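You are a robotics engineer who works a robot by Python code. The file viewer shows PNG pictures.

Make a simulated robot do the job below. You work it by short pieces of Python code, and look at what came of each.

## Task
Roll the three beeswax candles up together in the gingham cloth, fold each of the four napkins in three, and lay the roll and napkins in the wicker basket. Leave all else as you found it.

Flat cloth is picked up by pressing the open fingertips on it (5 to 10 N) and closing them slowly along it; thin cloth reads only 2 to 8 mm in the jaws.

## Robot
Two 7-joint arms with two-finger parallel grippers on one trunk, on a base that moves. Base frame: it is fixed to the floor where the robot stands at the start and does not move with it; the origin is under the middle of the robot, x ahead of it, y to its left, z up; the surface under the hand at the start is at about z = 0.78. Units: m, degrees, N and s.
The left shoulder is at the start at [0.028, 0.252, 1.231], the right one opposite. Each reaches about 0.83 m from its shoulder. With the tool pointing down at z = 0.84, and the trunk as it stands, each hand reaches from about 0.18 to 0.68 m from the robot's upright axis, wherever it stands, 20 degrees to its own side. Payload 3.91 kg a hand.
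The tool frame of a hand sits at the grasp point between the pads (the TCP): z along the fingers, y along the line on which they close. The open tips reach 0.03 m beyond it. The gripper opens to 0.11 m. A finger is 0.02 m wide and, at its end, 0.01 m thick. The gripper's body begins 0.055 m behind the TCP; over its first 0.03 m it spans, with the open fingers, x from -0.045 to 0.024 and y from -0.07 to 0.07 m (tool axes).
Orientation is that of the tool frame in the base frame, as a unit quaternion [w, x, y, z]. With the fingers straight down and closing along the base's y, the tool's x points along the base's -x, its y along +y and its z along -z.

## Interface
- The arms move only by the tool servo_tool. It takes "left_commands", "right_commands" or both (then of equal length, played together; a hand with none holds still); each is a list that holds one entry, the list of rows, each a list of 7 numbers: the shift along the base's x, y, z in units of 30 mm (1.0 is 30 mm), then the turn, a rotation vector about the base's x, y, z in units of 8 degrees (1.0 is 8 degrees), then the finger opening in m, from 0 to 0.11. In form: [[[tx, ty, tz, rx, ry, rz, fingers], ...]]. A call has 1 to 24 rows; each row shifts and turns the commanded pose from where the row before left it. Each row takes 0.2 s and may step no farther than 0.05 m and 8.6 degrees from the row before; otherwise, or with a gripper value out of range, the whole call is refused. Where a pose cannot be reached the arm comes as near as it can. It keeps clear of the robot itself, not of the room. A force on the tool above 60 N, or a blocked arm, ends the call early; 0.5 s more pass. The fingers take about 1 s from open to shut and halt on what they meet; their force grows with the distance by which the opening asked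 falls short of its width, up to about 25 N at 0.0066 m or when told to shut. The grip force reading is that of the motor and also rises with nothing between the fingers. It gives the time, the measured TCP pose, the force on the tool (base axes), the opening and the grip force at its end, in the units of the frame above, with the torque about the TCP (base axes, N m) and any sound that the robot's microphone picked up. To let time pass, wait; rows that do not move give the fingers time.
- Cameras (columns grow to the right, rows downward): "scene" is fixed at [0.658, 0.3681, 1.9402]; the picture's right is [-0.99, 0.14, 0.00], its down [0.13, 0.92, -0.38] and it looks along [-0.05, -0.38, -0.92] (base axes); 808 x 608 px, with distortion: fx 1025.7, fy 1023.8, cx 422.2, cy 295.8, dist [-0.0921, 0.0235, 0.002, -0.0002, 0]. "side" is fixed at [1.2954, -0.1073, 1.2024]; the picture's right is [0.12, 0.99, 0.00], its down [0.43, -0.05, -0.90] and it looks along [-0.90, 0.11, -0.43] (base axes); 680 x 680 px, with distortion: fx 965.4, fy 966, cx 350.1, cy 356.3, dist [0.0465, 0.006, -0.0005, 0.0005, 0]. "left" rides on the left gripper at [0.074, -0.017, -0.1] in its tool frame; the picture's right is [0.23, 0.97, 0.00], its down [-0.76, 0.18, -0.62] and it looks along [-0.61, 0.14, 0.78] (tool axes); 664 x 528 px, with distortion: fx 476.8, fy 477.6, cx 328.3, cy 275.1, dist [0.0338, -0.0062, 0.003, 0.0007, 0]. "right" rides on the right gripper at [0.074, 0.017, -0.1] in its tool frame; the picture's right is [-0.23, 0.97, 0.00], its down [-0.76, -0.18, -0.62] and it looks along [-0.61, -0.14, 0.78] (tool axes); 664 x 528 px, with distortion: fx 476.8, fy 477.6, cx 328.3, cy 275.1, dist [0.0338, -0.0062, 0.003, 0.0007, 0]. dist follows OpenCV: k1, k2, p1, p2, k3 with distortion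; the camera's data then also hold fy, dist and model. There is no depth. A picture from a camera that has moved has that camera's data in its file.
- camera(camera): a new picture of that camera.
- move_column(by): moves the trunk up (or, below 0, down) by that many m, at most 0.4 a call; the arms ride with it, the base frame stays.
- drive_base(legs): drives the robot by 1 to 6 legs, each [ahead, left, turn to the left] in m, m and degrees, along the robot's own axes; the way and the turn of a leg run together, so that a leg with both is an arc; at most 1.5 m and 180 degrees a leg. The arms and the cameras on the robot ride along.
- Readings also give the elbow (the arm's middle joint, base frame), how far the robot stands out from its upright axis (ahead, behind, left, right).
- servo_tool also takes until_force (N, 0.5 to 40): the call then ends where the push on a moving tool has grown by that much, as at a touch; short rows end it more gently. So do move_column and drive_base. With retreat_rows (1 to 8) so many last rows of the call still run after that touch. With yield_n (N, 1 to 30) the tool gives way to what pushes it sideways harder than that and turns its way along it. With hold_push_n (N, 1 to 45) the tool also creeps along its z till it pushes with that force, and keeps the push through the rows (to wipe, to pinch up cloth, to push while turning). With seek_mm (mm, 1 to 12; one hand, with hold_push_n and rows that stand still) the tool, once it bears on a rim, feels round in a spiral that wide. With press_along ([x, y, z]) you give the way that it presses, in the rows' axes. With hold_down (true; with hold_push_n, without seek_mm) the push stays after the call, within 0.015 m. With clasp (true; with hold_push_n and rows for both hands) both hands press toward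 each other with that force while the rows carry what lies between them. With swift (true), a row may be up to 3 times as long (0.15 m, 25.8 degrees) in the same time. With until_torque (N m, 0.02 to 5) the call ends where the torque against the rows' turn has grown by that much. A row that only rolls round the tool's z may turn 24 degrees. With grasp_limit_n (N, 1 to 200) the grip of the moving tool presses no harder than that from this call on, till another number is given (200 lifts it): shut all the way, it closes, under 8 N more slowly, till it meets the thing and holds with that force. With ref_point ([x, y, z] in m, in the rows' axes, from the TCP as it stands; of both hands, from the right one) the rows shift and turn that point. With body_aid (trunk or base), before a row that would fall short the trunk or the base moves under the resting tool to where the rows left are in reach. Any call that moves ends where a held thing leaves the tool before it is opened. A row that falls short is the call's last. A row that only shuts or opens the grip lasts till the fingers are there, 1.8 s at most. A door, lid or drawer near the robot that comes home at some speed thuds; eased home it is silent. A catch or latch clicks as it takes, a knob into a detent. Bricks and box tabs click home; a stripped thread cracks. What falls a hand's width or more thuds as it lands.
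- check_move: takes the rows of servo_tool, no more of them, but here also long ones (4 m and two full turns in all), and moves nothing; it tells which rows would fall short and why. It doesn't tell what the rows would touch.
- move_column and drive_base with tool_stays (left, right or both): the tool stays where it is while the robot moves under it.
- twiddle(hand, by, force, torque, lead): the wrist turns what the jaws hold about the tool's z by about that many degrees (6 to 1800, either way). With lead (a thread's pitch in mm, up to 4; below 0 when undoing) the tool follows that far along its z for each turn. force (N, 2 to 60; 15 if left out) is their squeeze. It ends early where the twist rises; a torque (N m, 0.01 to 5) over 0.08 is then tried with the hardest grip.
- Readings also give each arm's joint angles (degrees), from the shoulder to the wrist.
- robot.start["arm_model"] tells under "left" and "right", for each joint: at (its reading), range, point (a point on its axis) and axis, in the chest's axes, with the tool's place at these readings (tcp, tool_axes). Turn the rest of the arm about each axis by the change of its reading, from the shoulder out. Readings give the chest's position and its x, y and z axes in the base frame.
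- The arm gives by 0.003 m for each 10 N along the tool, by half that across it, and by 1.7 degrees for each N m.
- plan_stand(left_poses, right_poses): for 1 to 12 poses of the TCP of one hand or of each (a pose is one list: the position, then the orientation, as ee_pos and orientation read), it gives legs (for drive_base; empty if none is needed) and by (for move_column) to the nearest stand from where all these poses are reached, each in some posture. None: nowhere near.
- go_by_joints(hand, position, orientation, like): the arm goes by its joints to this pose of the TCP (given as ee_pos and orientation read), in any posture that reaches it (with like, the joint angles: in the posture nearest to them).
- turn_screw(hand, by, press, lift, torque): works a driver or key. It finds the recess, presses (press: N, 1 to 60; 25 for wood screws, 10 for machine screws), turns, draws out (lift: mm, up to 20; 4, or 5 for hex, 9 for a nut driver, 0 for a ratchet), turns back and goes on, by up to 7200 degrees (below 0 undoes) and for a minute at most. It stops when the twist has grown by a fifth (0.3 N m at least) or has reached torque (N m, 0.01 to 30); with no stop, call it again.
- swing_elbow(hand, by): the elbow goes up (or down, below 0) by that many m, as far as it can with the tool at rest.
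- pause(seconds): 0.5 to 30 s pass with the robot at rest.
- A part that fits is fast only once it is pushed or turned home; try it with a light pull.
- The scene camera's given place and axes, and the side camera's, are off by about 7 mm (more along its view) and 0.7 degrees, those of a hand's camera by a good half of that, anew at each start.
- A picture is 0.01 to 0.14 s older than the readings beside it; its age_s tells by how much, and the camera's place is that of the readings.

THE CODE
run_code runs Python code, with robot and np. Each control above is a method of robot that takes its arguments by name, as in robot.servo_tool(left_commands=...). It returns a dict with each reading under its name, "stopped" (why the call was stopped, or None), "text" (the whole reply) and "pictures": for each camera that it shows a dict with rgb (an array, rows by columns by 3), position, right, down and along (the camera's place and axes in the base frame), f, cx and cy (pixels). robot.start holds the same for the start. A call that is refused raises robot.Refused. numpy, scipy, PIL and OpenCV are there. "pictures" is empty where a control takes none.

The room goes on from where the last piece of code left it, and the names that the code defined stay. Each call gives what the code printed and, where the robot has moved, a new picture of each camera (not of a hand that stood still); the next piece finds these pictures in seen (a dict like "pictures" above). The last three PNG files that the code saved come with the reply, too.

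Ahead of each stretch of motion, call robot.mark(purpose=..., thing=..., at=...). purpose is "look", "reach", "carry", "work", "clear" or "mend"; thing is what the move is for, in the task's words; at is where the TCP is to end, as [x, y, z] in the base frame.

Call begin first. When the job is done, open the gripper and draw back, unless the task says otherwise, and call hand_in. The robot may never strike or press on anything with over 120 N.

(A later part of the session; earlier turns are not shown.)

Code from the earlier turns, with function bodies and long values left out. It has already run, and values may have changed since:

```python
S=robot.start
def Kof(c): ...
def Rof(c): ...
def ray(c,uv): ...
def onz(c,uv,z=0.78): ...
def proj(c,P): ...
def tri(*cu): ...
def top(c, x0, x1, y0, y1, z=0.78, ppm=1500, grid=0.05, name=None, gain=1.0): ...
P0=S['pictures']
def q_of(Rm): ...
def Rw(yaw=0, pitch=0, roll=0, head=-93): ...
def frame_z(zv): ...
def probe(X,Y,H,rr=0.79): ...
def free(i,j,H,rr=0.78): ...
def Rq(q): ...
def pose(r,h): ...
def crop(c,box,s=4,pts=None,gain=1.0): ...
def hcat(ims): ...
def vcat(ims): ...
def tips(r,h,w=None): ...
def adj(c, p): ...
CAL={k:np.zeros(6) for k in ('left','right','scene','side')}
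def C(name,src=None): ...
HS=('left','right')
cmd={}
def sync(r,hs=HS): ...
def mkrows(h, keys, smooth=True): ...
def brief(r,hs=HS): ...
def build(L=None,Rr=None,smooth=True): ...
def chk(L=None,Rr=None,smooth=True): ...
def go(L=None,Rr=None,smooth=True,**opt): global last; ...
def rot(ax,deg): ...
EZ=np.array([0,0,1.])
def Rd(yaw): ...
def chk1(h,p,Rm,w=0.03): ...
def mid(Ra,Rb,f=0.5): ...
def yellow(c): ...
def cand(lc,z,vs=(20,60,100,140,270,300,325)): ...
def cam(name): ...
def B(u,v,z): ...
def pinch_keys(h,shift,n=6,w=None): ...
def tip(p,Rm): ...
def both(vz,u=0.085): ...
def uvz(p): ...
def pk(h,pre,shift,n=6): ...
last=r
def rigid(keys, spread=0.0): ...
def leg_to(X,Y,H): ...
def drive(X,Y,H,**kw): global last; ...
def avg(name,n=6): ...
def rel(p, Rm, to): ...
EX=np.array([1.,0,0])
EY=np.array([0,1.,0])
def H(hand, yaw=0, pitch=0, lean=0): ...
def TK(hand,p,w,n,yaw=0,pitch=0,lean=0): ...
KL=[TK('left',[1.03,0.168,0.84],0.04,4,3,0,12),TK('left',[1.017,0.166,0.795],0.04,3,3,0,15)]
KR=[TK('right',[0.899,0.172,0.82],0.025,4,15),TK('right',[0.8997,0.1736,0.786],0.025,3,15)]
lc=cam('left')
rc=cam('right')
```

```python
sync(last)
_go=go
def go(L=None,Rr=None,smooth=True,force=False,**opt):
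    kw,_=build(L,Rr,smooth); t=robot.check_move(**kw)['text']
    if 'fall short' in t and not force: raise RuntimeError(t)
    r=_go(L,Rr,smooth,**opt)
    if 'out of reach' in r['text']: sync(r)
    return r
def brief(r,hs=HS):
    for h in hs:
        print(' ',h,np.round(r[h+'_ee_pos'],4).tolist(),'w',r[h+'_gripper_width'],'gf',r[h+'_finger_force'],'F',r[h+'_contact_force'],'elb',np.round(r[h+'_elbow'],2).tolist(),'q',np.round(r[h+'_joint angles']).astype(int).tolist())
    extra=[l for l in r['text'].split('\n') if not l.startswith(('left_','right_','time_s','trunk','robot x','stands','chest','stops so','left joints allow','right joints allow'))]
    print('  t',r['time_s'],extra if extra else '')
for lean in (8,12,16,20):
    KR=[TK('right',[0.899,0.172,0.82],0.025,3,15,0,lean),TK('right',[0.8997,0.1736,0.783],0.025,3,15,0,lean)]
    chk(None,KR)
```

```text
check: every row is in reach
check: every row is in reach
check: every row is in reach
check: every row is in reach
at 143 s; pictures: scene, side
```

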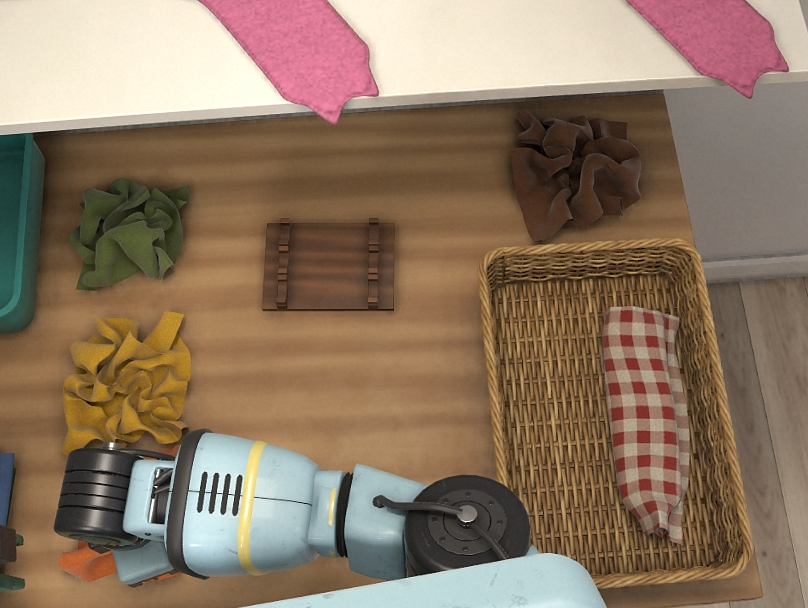

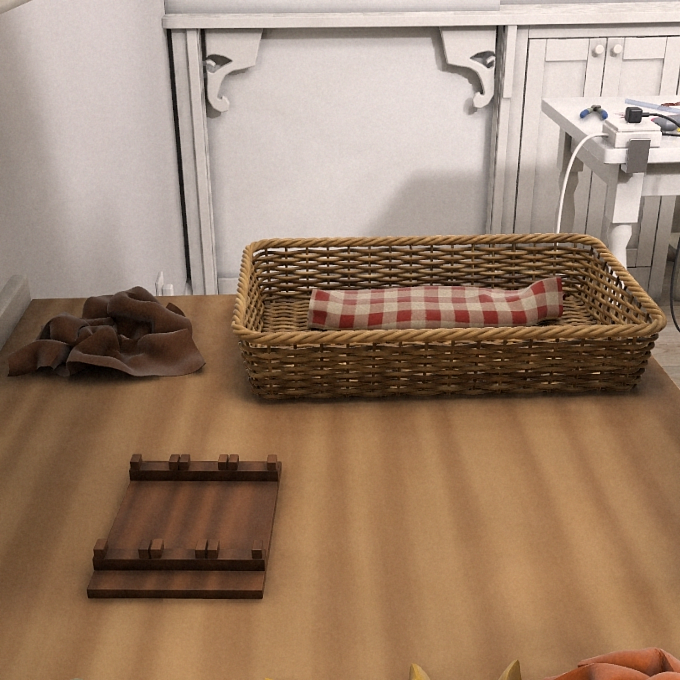

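```python
KL=[TK('left',[1.026,0.167,0.83],0.04,3,3,0,14),TK('left',[1.017,0.166,0.796],0.04,3,3,0,15)]
KR=[TK('right',[0.899,0.172,0.82],0.025,3,15,0,8),TK('right',[0.8997,0.1736,0.787],0.025,3,15,0,8)]
r=go(KL,KR)
def hv(gain=1.4,name='a.png'):
    global lc,rc
    lc=cam('left'); rc=cam('right')
    hcat([crop(lc,(180,20,480,300),2.3,None,gain),crop(rc,(200,20,500,300),2.3,None,gain)]).save(name)
hv()
```

```text
left [1.046, 0.17, 0.8898] w 0.0405 gf 0.0 F [-0.1, -0.4, 0.0] elb [1.27, 0.38, 1.19] q [72, 66, -92, 111, 76, -64, -41]
  right [0.8934, 0.1686, 0.8892] w 0.0252 gf 0.1 F [0.2, -0.1, 0.2] elb [0.6, 0.26, 1.12] q [70, -16, -89, 60, 65, -83, -26]
  t 143.4 ['the left forearm leant on something, up to 45 N', 'hardest press of base, trunk or arm so far: 41 N', 'stopped in row 3 (left hand): the arm was blocked; the commanded pose is now the measured one']
  wall 0.7
at 143 s; hardest press of base, trunk or arm so far: 41 N; pictures: scene, right, left, side, a.png
```

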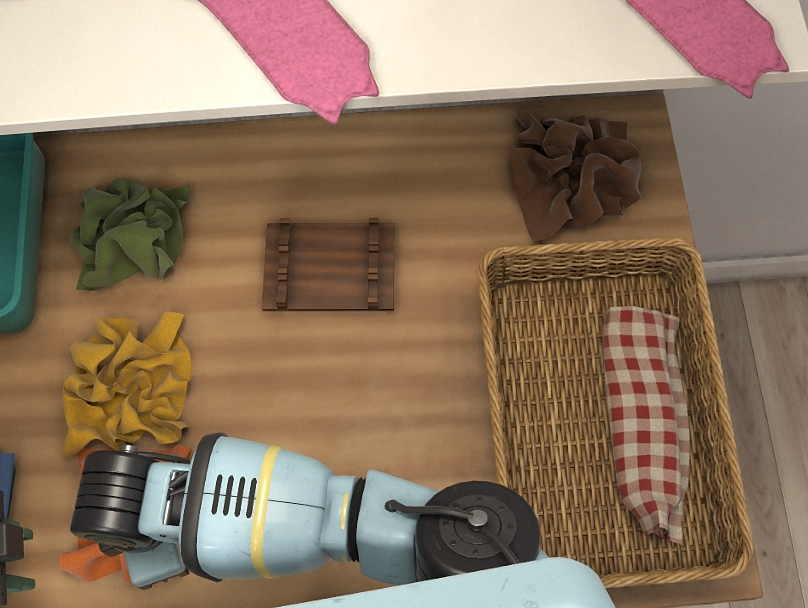

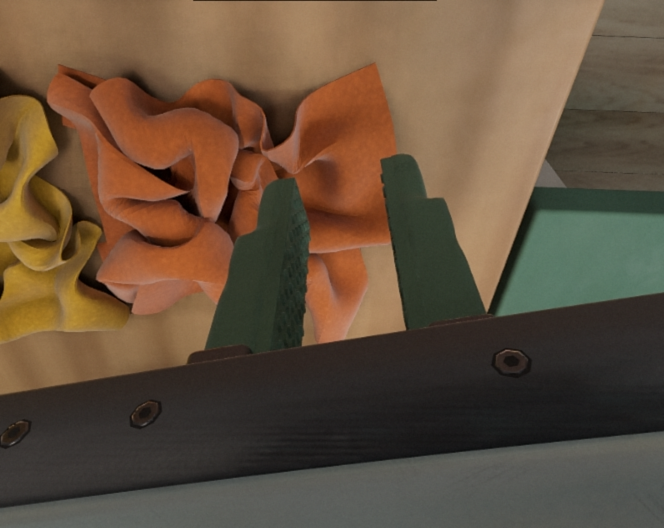

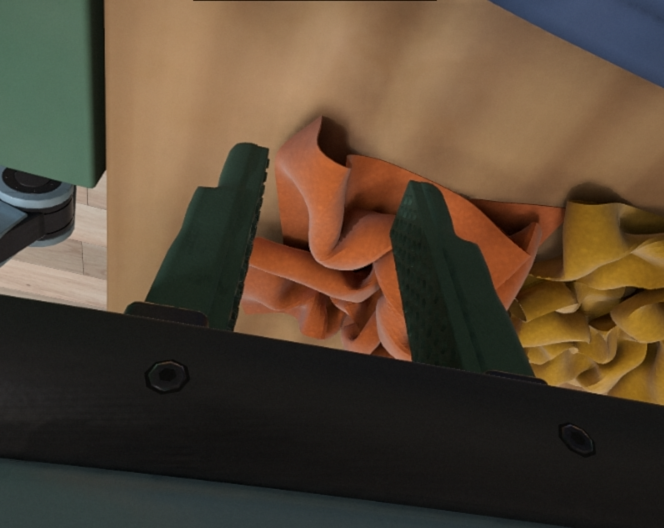

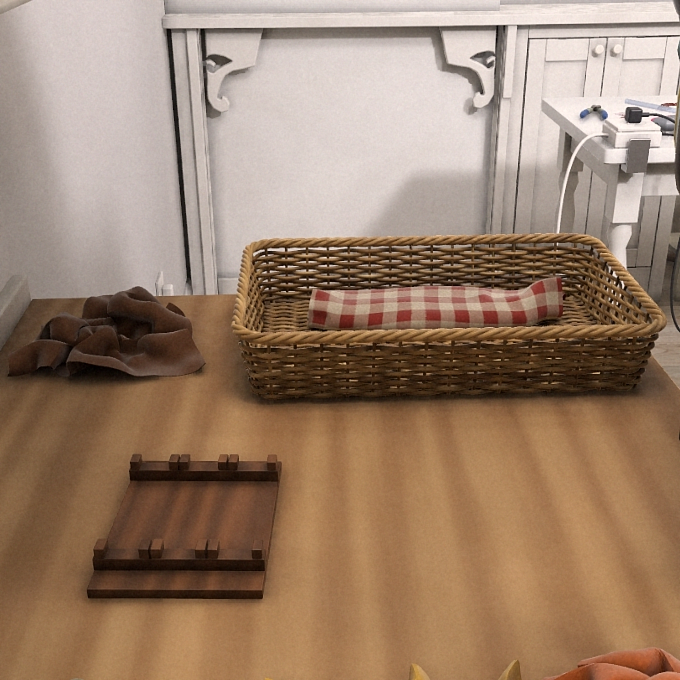

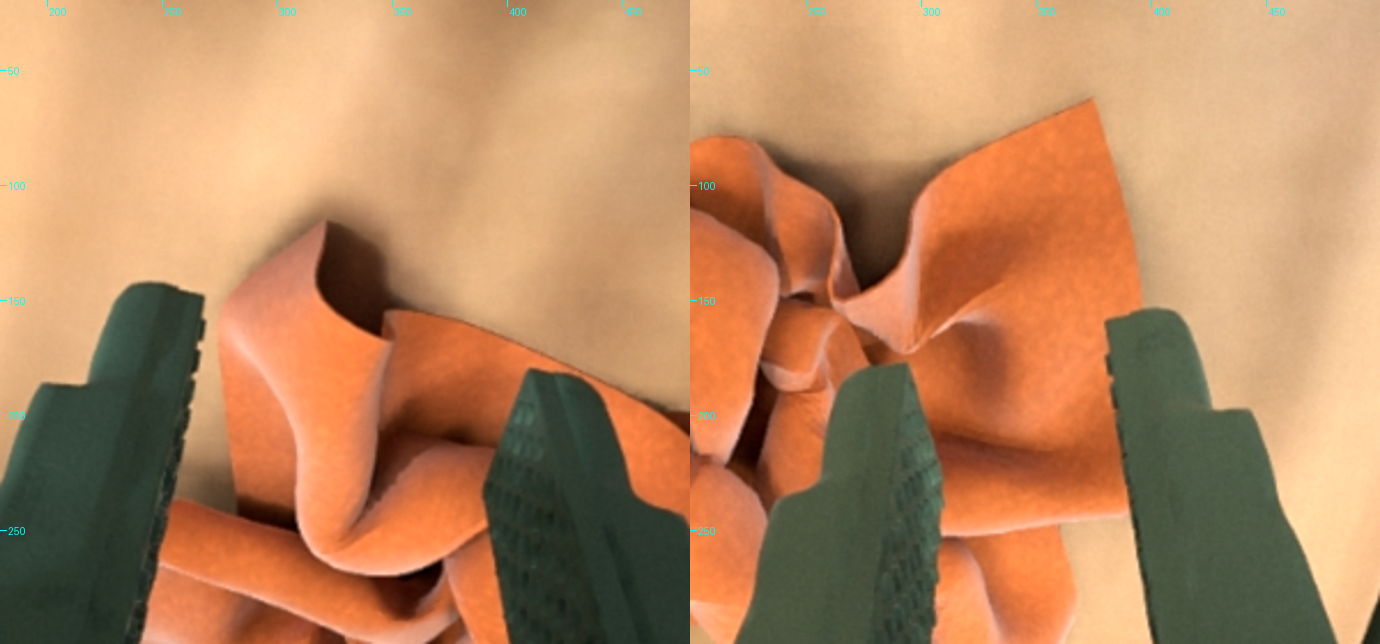

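```python
print(last['text'])
def camat(h,p,Rm):
    c=dict(P0[h]); p0,R0=pose(S,h); Q=Rm@R0.T
    c['position']=np.array(p)+Q@(c['position']-p0)
    for k in ('right','down','along'): c[k]=Q@c[k]
    return adj(c,CAL[h])
l1=camat('left',[1.0756,0.1794,0.9253],Rd(-181.1)); r1=camat('right',[0.8943,0.1628,0.925],Rd(10.9))
print('green near-left corner',tri((l1,(139,242)),(lc,(92,186))),tri((l1,(139,242)),(r1,(529,179))),tri((lc,(92,186)),(rc,(535,203))))
print('cam',lc['position'],rc['position'])
hcat([crop(lc,(0,0,664,400),1.2,None,1.5),crop(rc,(400,0,664,400),2,None,1.5)]).save('a.png')
sd=avg('side',3); crop(sd,(560,0,680,500),2.5,None,1.2).save('b.png')
```

```text
time_s: 143.4
left_ee_pos: [1.046, 0.17, 0.8898]
left_orientation: [0.003, 0.998, 0.012, -0.067]
left_contact_force: [-0.1, -0.4, 0.0]
left_wrist_torque: [0.07, 0.0, 0.0]
left_gripper_width: 0.0405
left_finger_force: 0.0
left_joint angles: [71.6, 65.6, -92.2, 110.6, 75.8, -64.4, -41.0]
left_elbow: [1.274, 0.3778, 1.1891]
right_ee_pos: [0.8934, 0.1686, 0.8892]
right_orientation: [0.016, -0.111, 0.994, 0.003]
right_contact_force: [0.2, -0.1, 0.2]
right_wrist_torque: [0.01, 0.03, 0.0]
right_gripper_width: 0.0252
right_finger_force: 0.1
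right_joint angles: [70.1, -16.3, -89.4, 60.5, 64.7, -83.1, -25.9]
right_elbow: [0.5992, 0.26, 1.1212]
left joints allow a turn about the tool's z of: [130.0, -210.0]
right joints allow a turn about the tool's z of: [60.0, -150.0]
the left forearm leant on something, up to 45 N
trunk travel left (down, up): [-0.514, 0.0]
robot x, y, heading: [0.7327, 0.5381, -91.0]
stands out: [0.43, 0.28, 0.61, 0.32]
chest position: [0.7312, 0.5566, 1.2628]
chest axes: [[-0.0174, -0.9928, -0.1182], [0.9998, -0.0178, 0.0023], [-0.0044, -0.1181, 0.993]]
hardest press of base, trunk or arm so far: 41 N
stops so far: 2
stopped in row 3 (left hand): the arm was blocked; the commanded pose is now the measured one
green near-left corner (array([0.95702559, 0.27353595, 0.78266239]), [0.0005, 0.0005]) (array([0.95351334, 0.27305235, 0.77808692]), [0.0017, 0.0017]) (array([0.95147279, 0.27505162, 0.77466981]), [0.002, 0.002])
cam [1.12648018 0.18942657 0.97673967] [0.8154587  0.16285334 0.98945192]
at 143 s; hardest press of base, trunk or arm so far: 41 N; pictures: a.png, b.png
```

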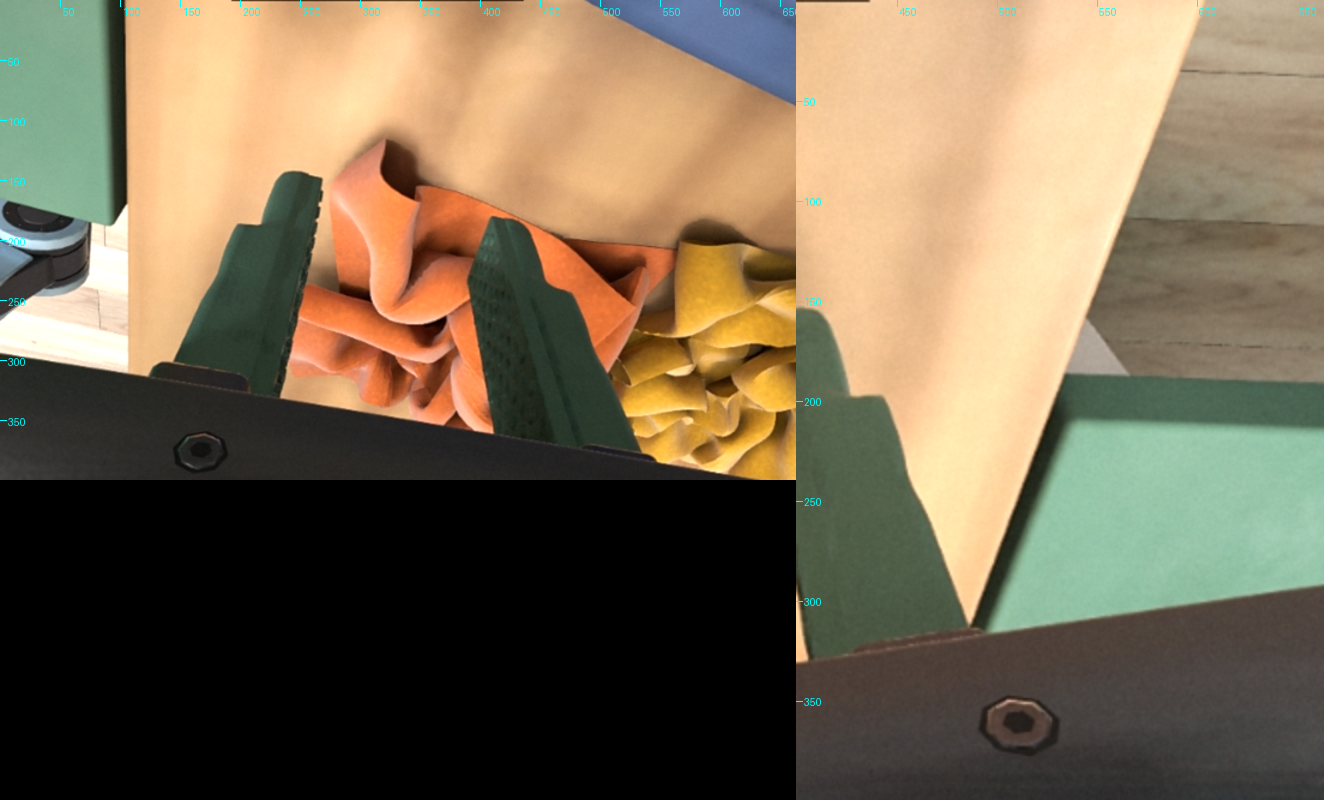

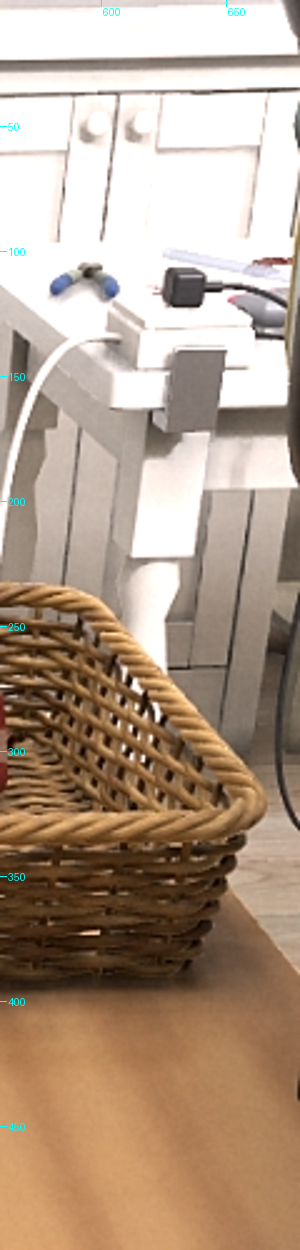

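```python
sync(last)
robot.mark(purpose="mend",thing="left arm clear of the obstacle",at=[1.045,0.165,0.935])
r=go(L=[([1.045,0.165,0.935],H('left',0,0,0),0.028,3)])
robot.mark(purpose="reach",thing="orange napkin",at=[0.896,0.173,0.813])
KR=[TK('right',[0.899,0.172,0.82],0.025,2,15,0,8),TK('right',[0.8997,0.1736,0.787],0.025,3,15,0,8)]
r=go(None,KR)
hv()
```

```text
off left [ 2.3 -1.  -0.2] 0.3
  left [1.0473, 0.164, 0.9348] w 0.0285 gf 0.0 F [-0.3, -0.2, -0.1] elb [1.27, 0.36, 1.2] q [77, 64, -91, 115, 74, -77, -37]
  t 144.4 ['the left forearm leant on something, up to 23 N', 'hardest press of base, trunk or arm so far: 41 N']
  wall 0.8
  right [0.8974, 0.1716, 0.8165] w 0.0252 gf 0.0 F [-0.3, 0.2, 0.0] elb [0.6, 0.28, 1.08] q [62, -16, -91, 54, 62, -71, -34]
  t 145.7 ['hardest press of base, trunk or arm so far: 41 N']
  wall 2.5
at 146 s; hardest press of base, trunk or arm so far: 41 N; pictures: scene, right, left, side, a.png
```

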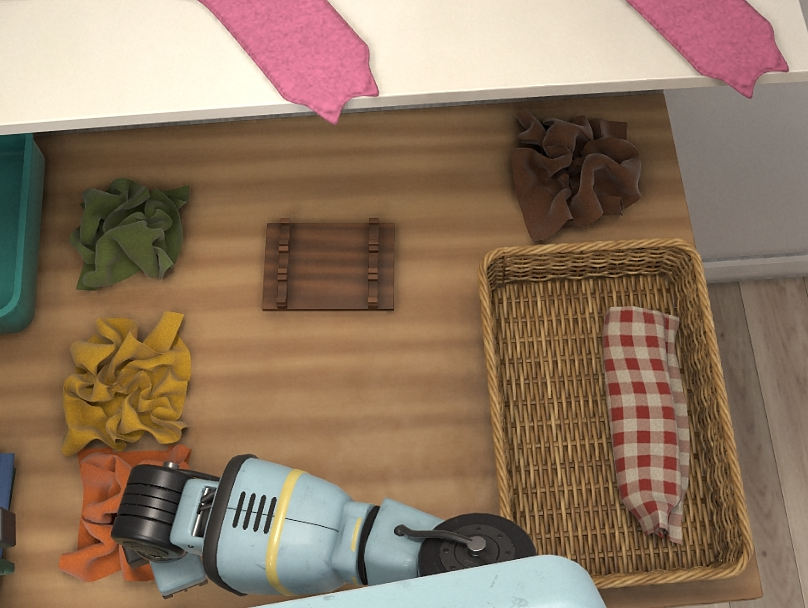

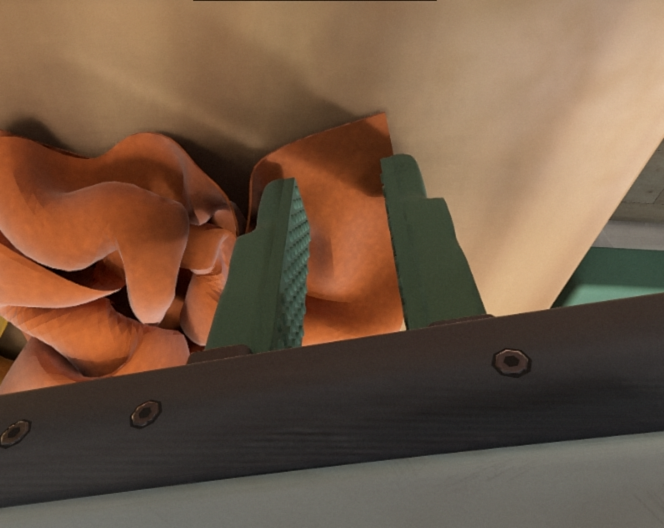

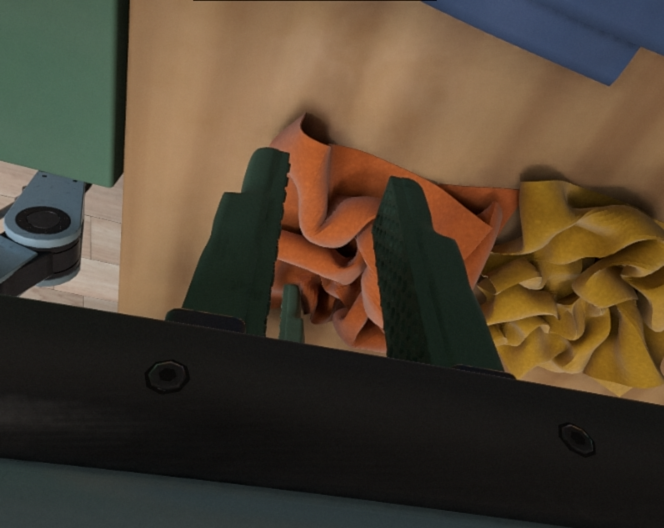

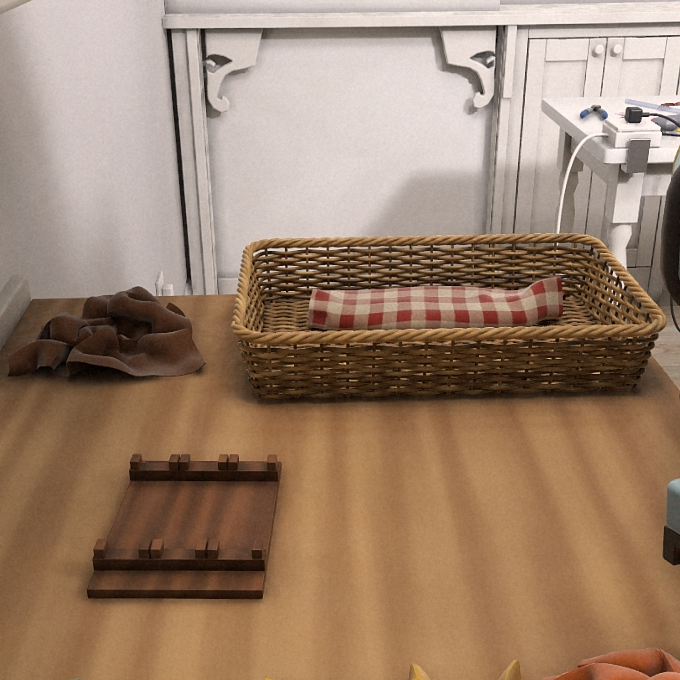

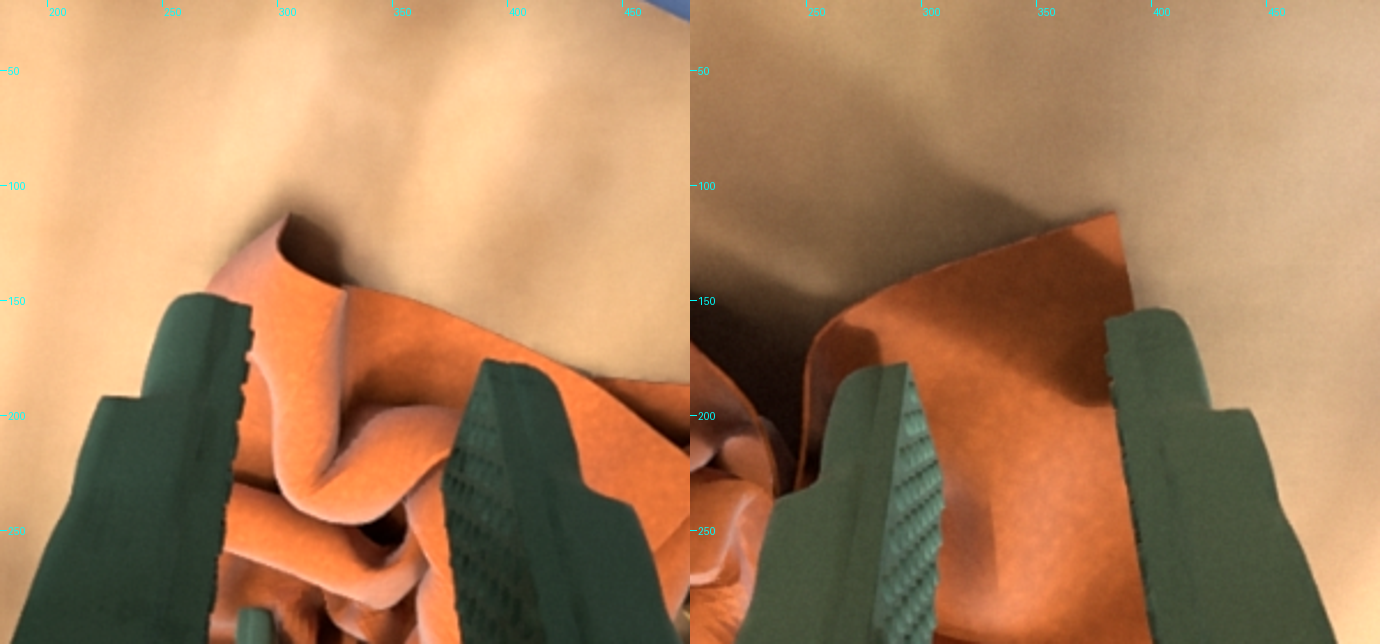

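```python
def pinch(hands,pre=None,shift=None,N=6,n=5):
    K={}
    for h in hands:
        p=cmd[h][0]+(np.zeros(3) if pre is None else np.array(pre[h]))-0.002*EZ
        s=np.zeros(3) if shift is None else np.array(shift[h])
        K[h]=[(p,None,None,1),(None,None,None,3),(p+s*0.85,None,0.007,n),(p+s,None,0.0,1),(None,None,0.0,2)]
    r=go(K.get('left'),K.get('right'),smooth=False,hold_push_n=N,press_along=[0,0,-1])
    for h in hands: cmd[h][0]=cmd[h][0]-0.0003*r[h+'_contact_force'][2]*EZ
    return r
e1=rot(EZ,15)@EX; e2=rot(EZ,15)@EY
r=pinch(['right'],{'right':-0.003*e1-0.001*e2},{'right':-0.006*e2})
robot.mark(purpose="carry",thing="orange napkin",at=[0.60,0.19,0.83])
r=go(None,[TK('right',[0.885,0.172,0.80],0,2,13,0,8),TK('right',[0.80,0.185,0.805],0,4,5,0,4)])
hv()
```

```text
right [0.8951, 0.1685, 0.8112] w 0.0156 gf 0.3 F [-0.4, 1.5, 6.7] elb [0.6, 0.27, 1.1] q [66, -16, -98, 52, 69, -67, -33]
  t 147.1 ["right hand out of reach, approached as far as the arm can: row 6 (row 6: the arm would meet the robot's body; short by 0.0 m and 0.0 degrees)", 'hardest press of base, trunk or arm so far: 41 N']
  wall 4.4
  right [0.7979, 0.1848, 0.8347] w 0.0016 gf 25.1 F [0.2, 0.0, -0.1] elb [0.49, 0.25, 1.1] q [70, 2, -99, 81, 65, -73, -12]
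  t 148.8 ['hardest press of base, trunk or arm so far: 41 N']
  wall 5.7
at 149 s; hardest press of base, trunk or arm so far: 41 N; pictures: scene, right, side, a.png
```

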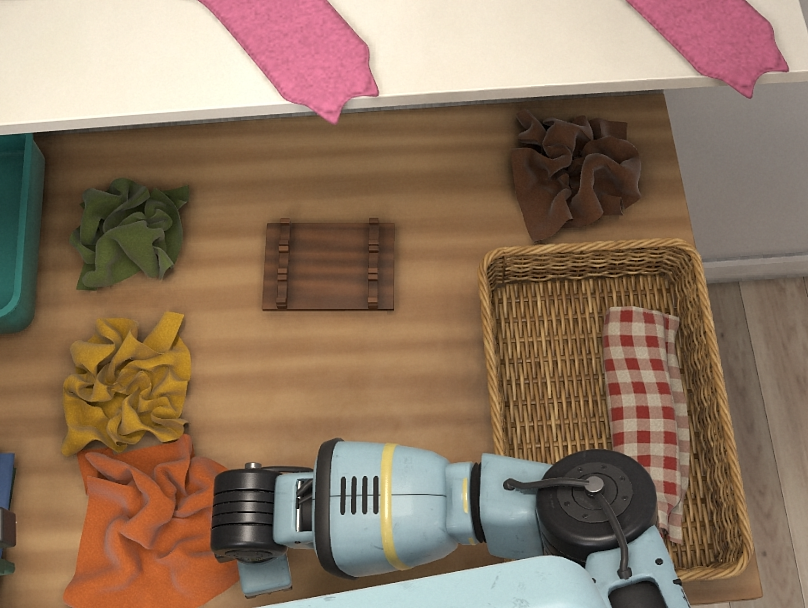

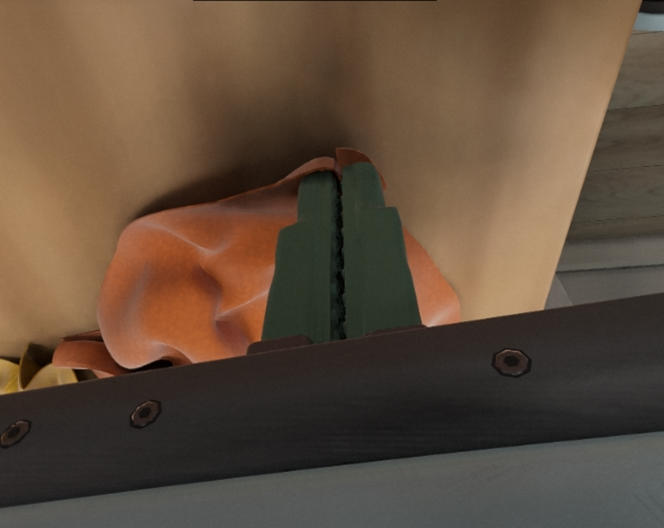

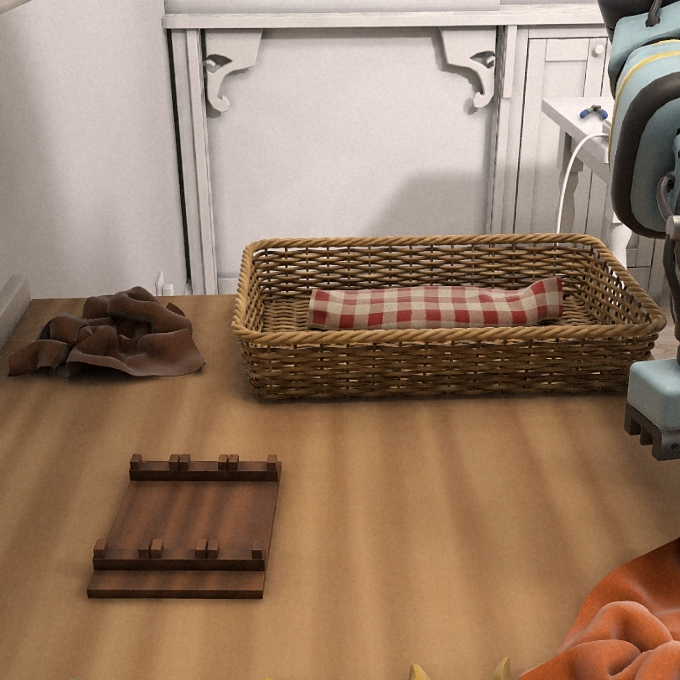

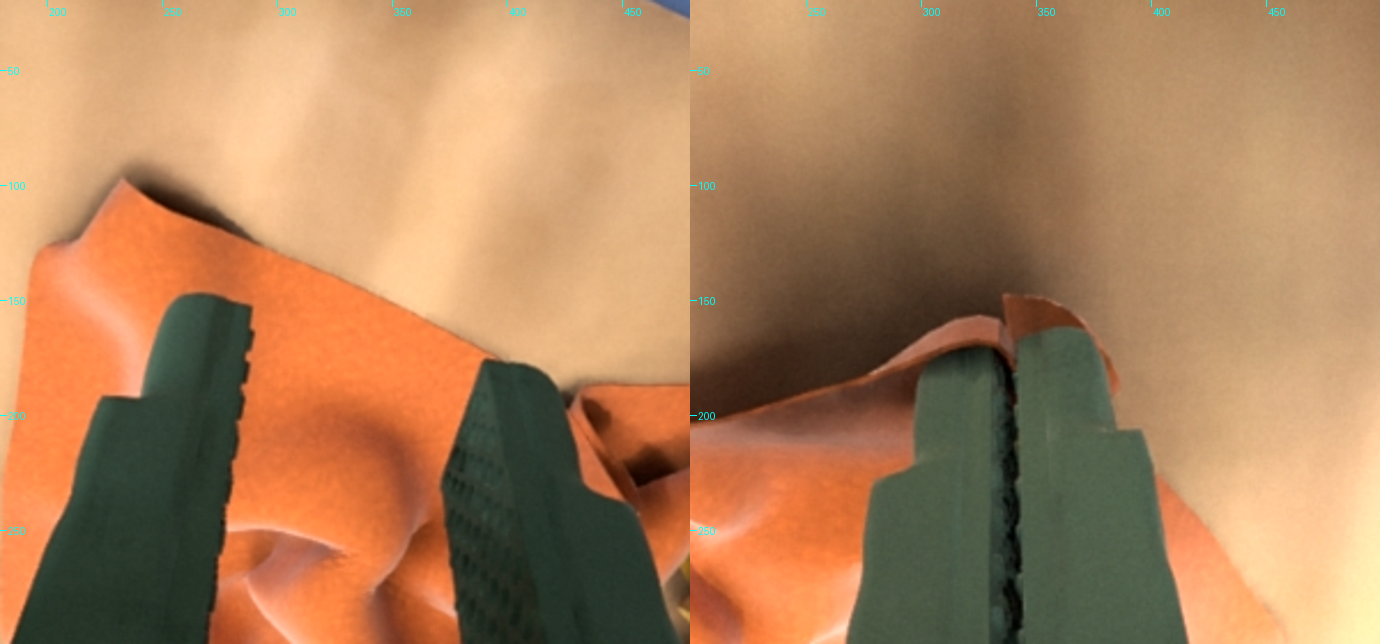

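```python
KL=[([1.01,0.15,0.975],None,None,3),([0.88,0.16,0.94],H('left'),0.028,6)]
KR=[TK('right',[0.60,0.185,0.80],0,9,0,0,0)]
r=go(KL,KR)
lc=cam('left'); sc=cam('scene')
top(sc,0.5,1.1,-0.15,0.3,z=0.785,ppm=2000,grid=0.05,name='a.png')
```

```text
left [0.8793, 0.1598, 0.9403] w 0.0285 gf 0.0 F [-0.1, -0.3, -0.1] elb [1.17, 0.27, 1.17] q [78, 39, -90, 112, 72, -84, -15]
  right [0.5994, 0.185, 0.8303] w 0.0016 gf 24.6 F [-0.1, -0.1, 0.0] elb [0.32, 0.28, 1.13] q [71, 32, -101, 103, 62, -72, -14]
  t 151.2 ['hardest press of base, trunk or arm so far: 41 N']
  wall 7.9
at 151 s; hardest press of base, trunk or arm so far: 41 N; pictures: scene, right, left, side, a.png
```

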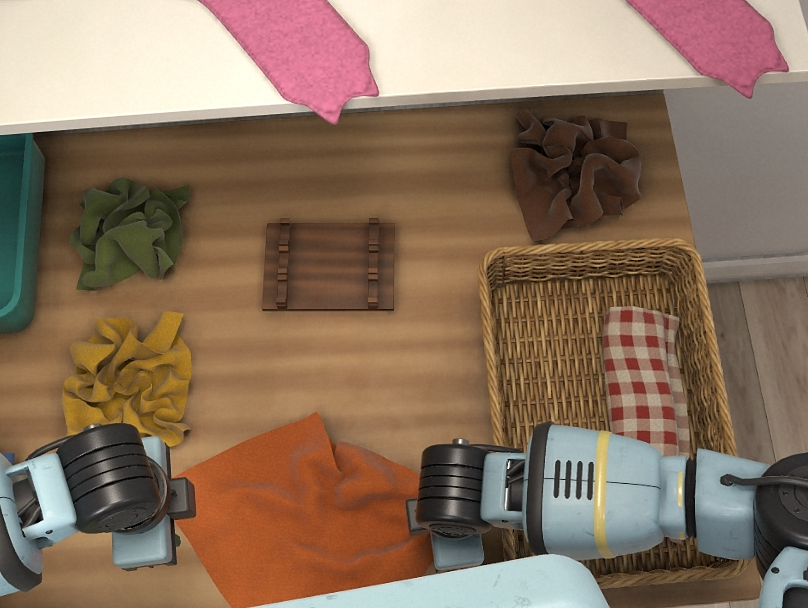

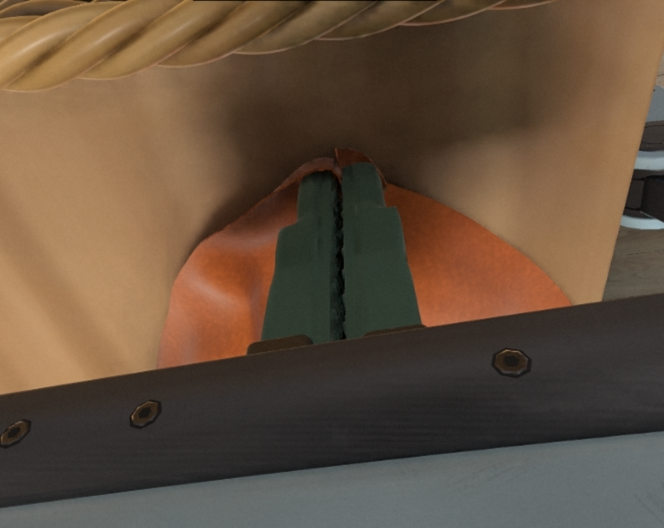

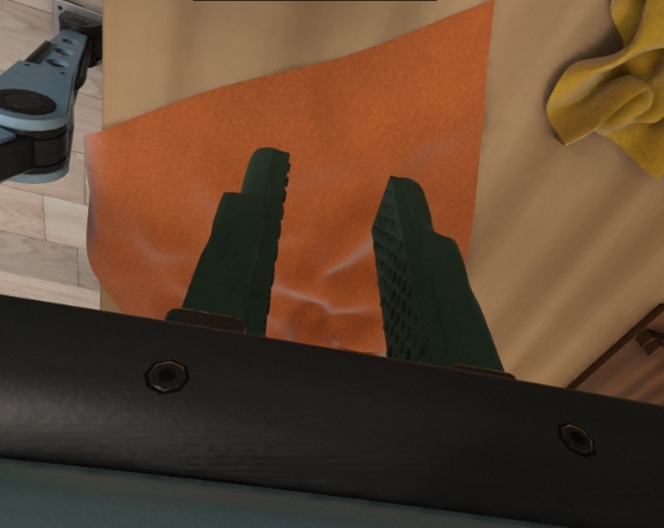

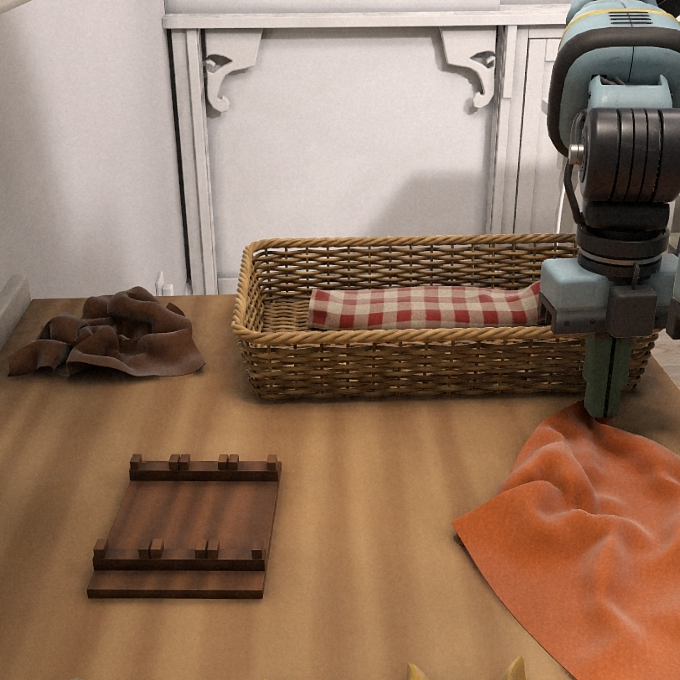

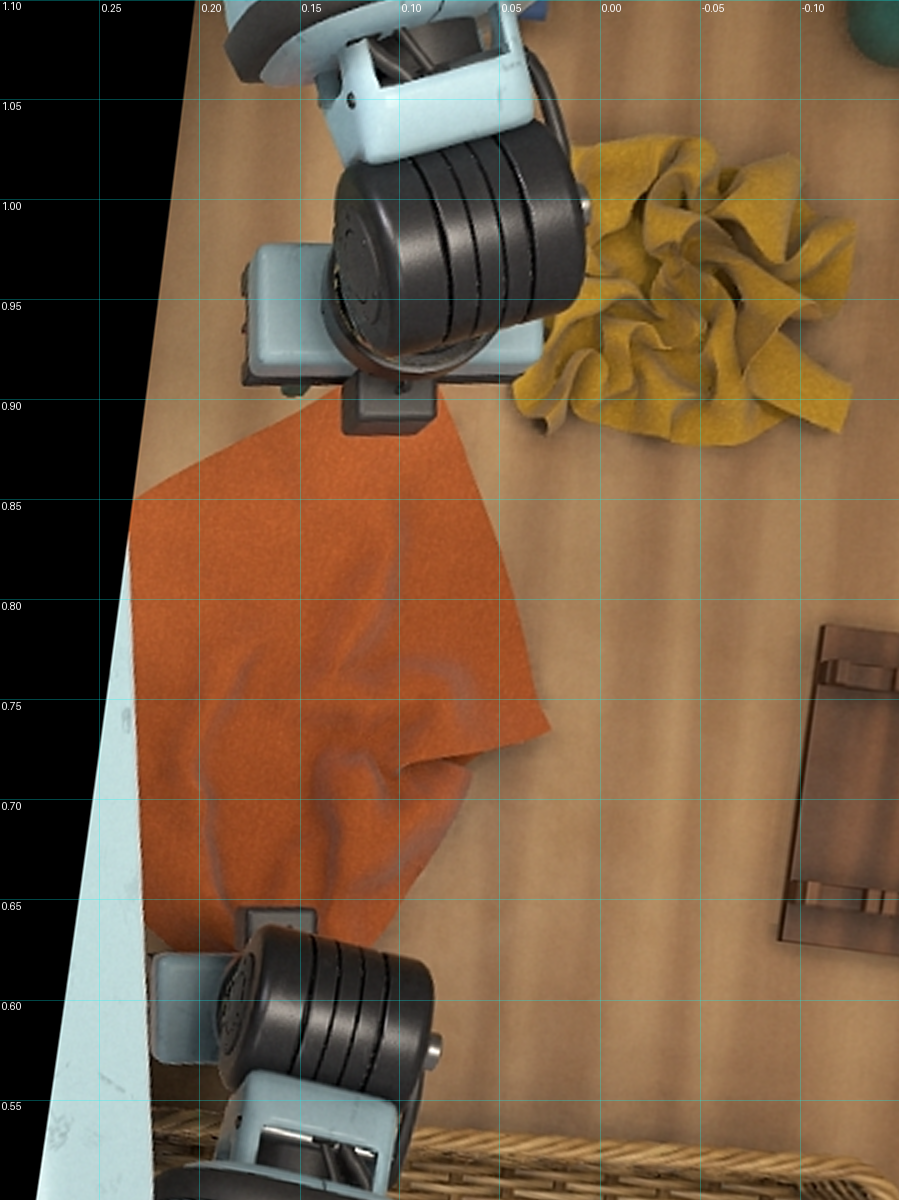

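```python
print(onz(lc,[(493,0),(85,134),(104,130),(90,260),(101,290)],0.783).round(3))
robot.mark(purpose="reach",thing="orange napkin",at=[0.805,0.265,0.813])
r=go([TK('left',[0.805,0.262,0.825],0.028,5,0)],None)
lc=cam('left'); top(lc,0.70,0.88,0.16,0.33,z=0.783,ppm=4500,grid=0.01,gain=1.3,name='a.png')
```

```text
[[0.926 0.095 0.783]
 [0.815 0.284 0.783]
 [0.82  0.274 0.783]
 [0.725 0.288 0.783]
 [0.699 0.282 0.783]]
  left [0.8044, 0.2616, 0.8548] w 0.0285 gf 0.1 F [0.1, -0.2, 0.1] elb [1.11, 0.26, 1.1] q [67, 27, -99, 116, 56, -83, 4]
  t 152.7 ['hardest press of base, trunk or arm so far: 41 N']
  wall 4.2
at 153 s; hardest press of base, trunk or arm so far: 41 N; pictures: scene, left, side, a.png
```

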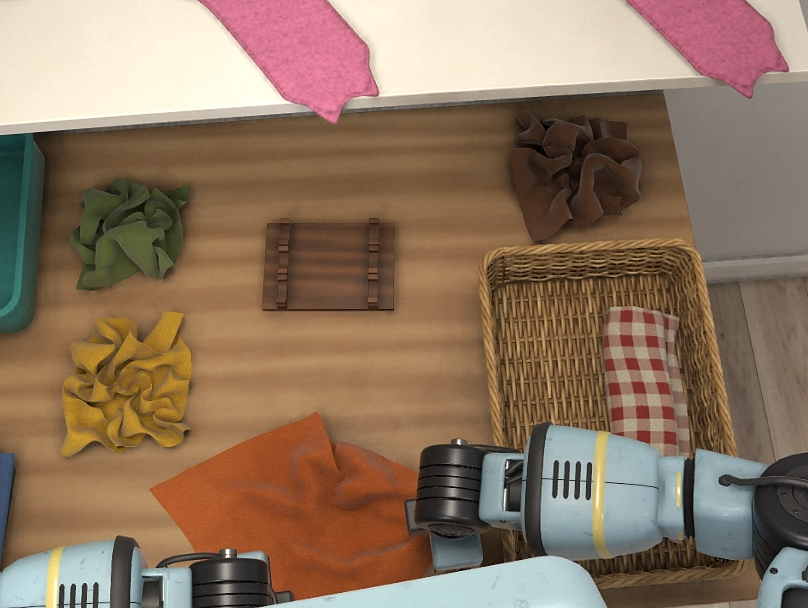

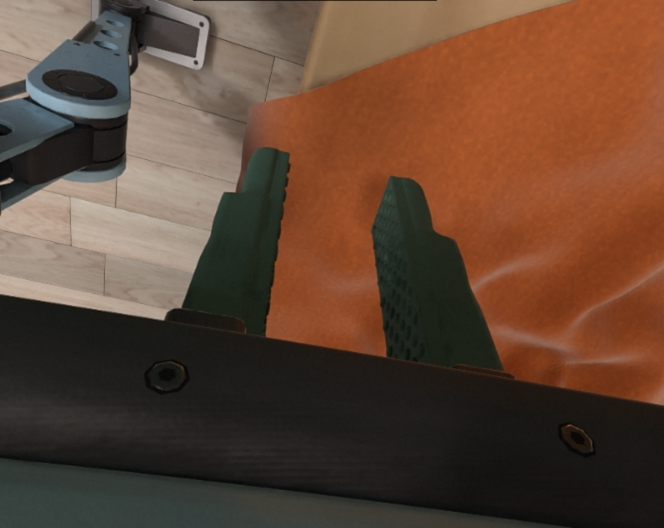

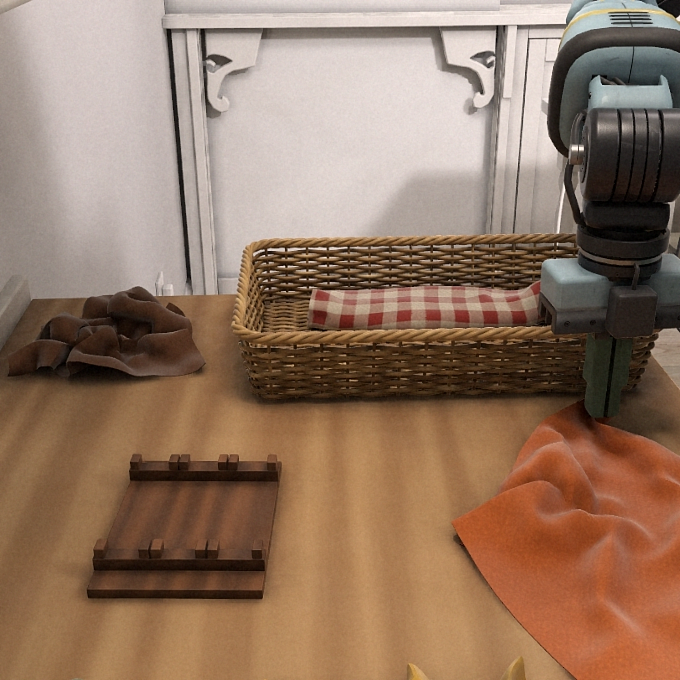

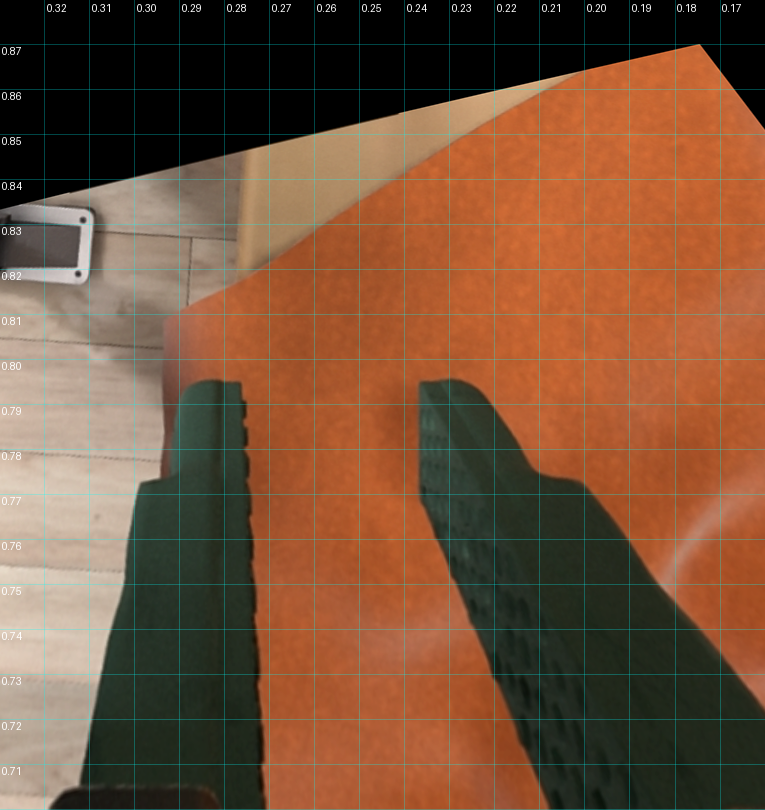

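```python
robot.mark(purpose="work",thing="orange napkin",at=[0.83,0.175,0.813])
r=go([TK('left',[0.812,0.250,0.785],0.028,2,0)],None)
p=cmd['left'][0]-0.002*EZ
r=go([(p,None,None,1),(None,None,None,1),(p+[0.022,-0.075,0],None,None,5)],None,smooth=False,hold_push_n=3)
robot.mark(purpose="reach",thing="orange napkin",at=[0.815,0.225,0.813])
r=go([TK('left',[0.833,0.180,0.805],0.028,1,2),TK('left',[0.818,0.225,0.815],0.028,3,10)],None)
lc=cam('left'); top(lc,0.72,0.90,0.14,0.31,z=0.783,ppm=4500,grid=0.01,gain=1.3,name='a.png')
```

```text
left [0.8123, 0.2497, 0.8149] w 0.0285 gf 0.0 F [0.0, -0.1, 0.0] elb [1.11, 0.27, 1.09] q [64, 28, -100, 110, 53, -78, 0]
  t 153.5 ['hardest press of base, trunk or arm so far: 41 N']
  wall 2.2
  left [0.8335, 0.1745, 0.8111] w 0.0276 gf 0.0 F [-0.5, 0.8, 2.7] elb [1.11, 0.26, 1.1] q [66, 28, -97, 97, 60, -74, -14]
  t 155.3 ['hardest press of base, trunk or arm so far: 41 N']
  wall 6.2
  left [0.8185, 0.2248, 0.8446] w 0.0277 gf 0.0 F [-0.3, 0.1, 0.0] elb [1.12, 0.27, 1.1] q [65, 29, -96, 110, 56, -81, 7]
  t 156.6 ['hardest press of base, trunk or arm so far: 41 N']
  wall 3.9
at 157 s; hardest press of base, trunk or arm so far: 41 N; pictures: scene, left, side, a.png
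```

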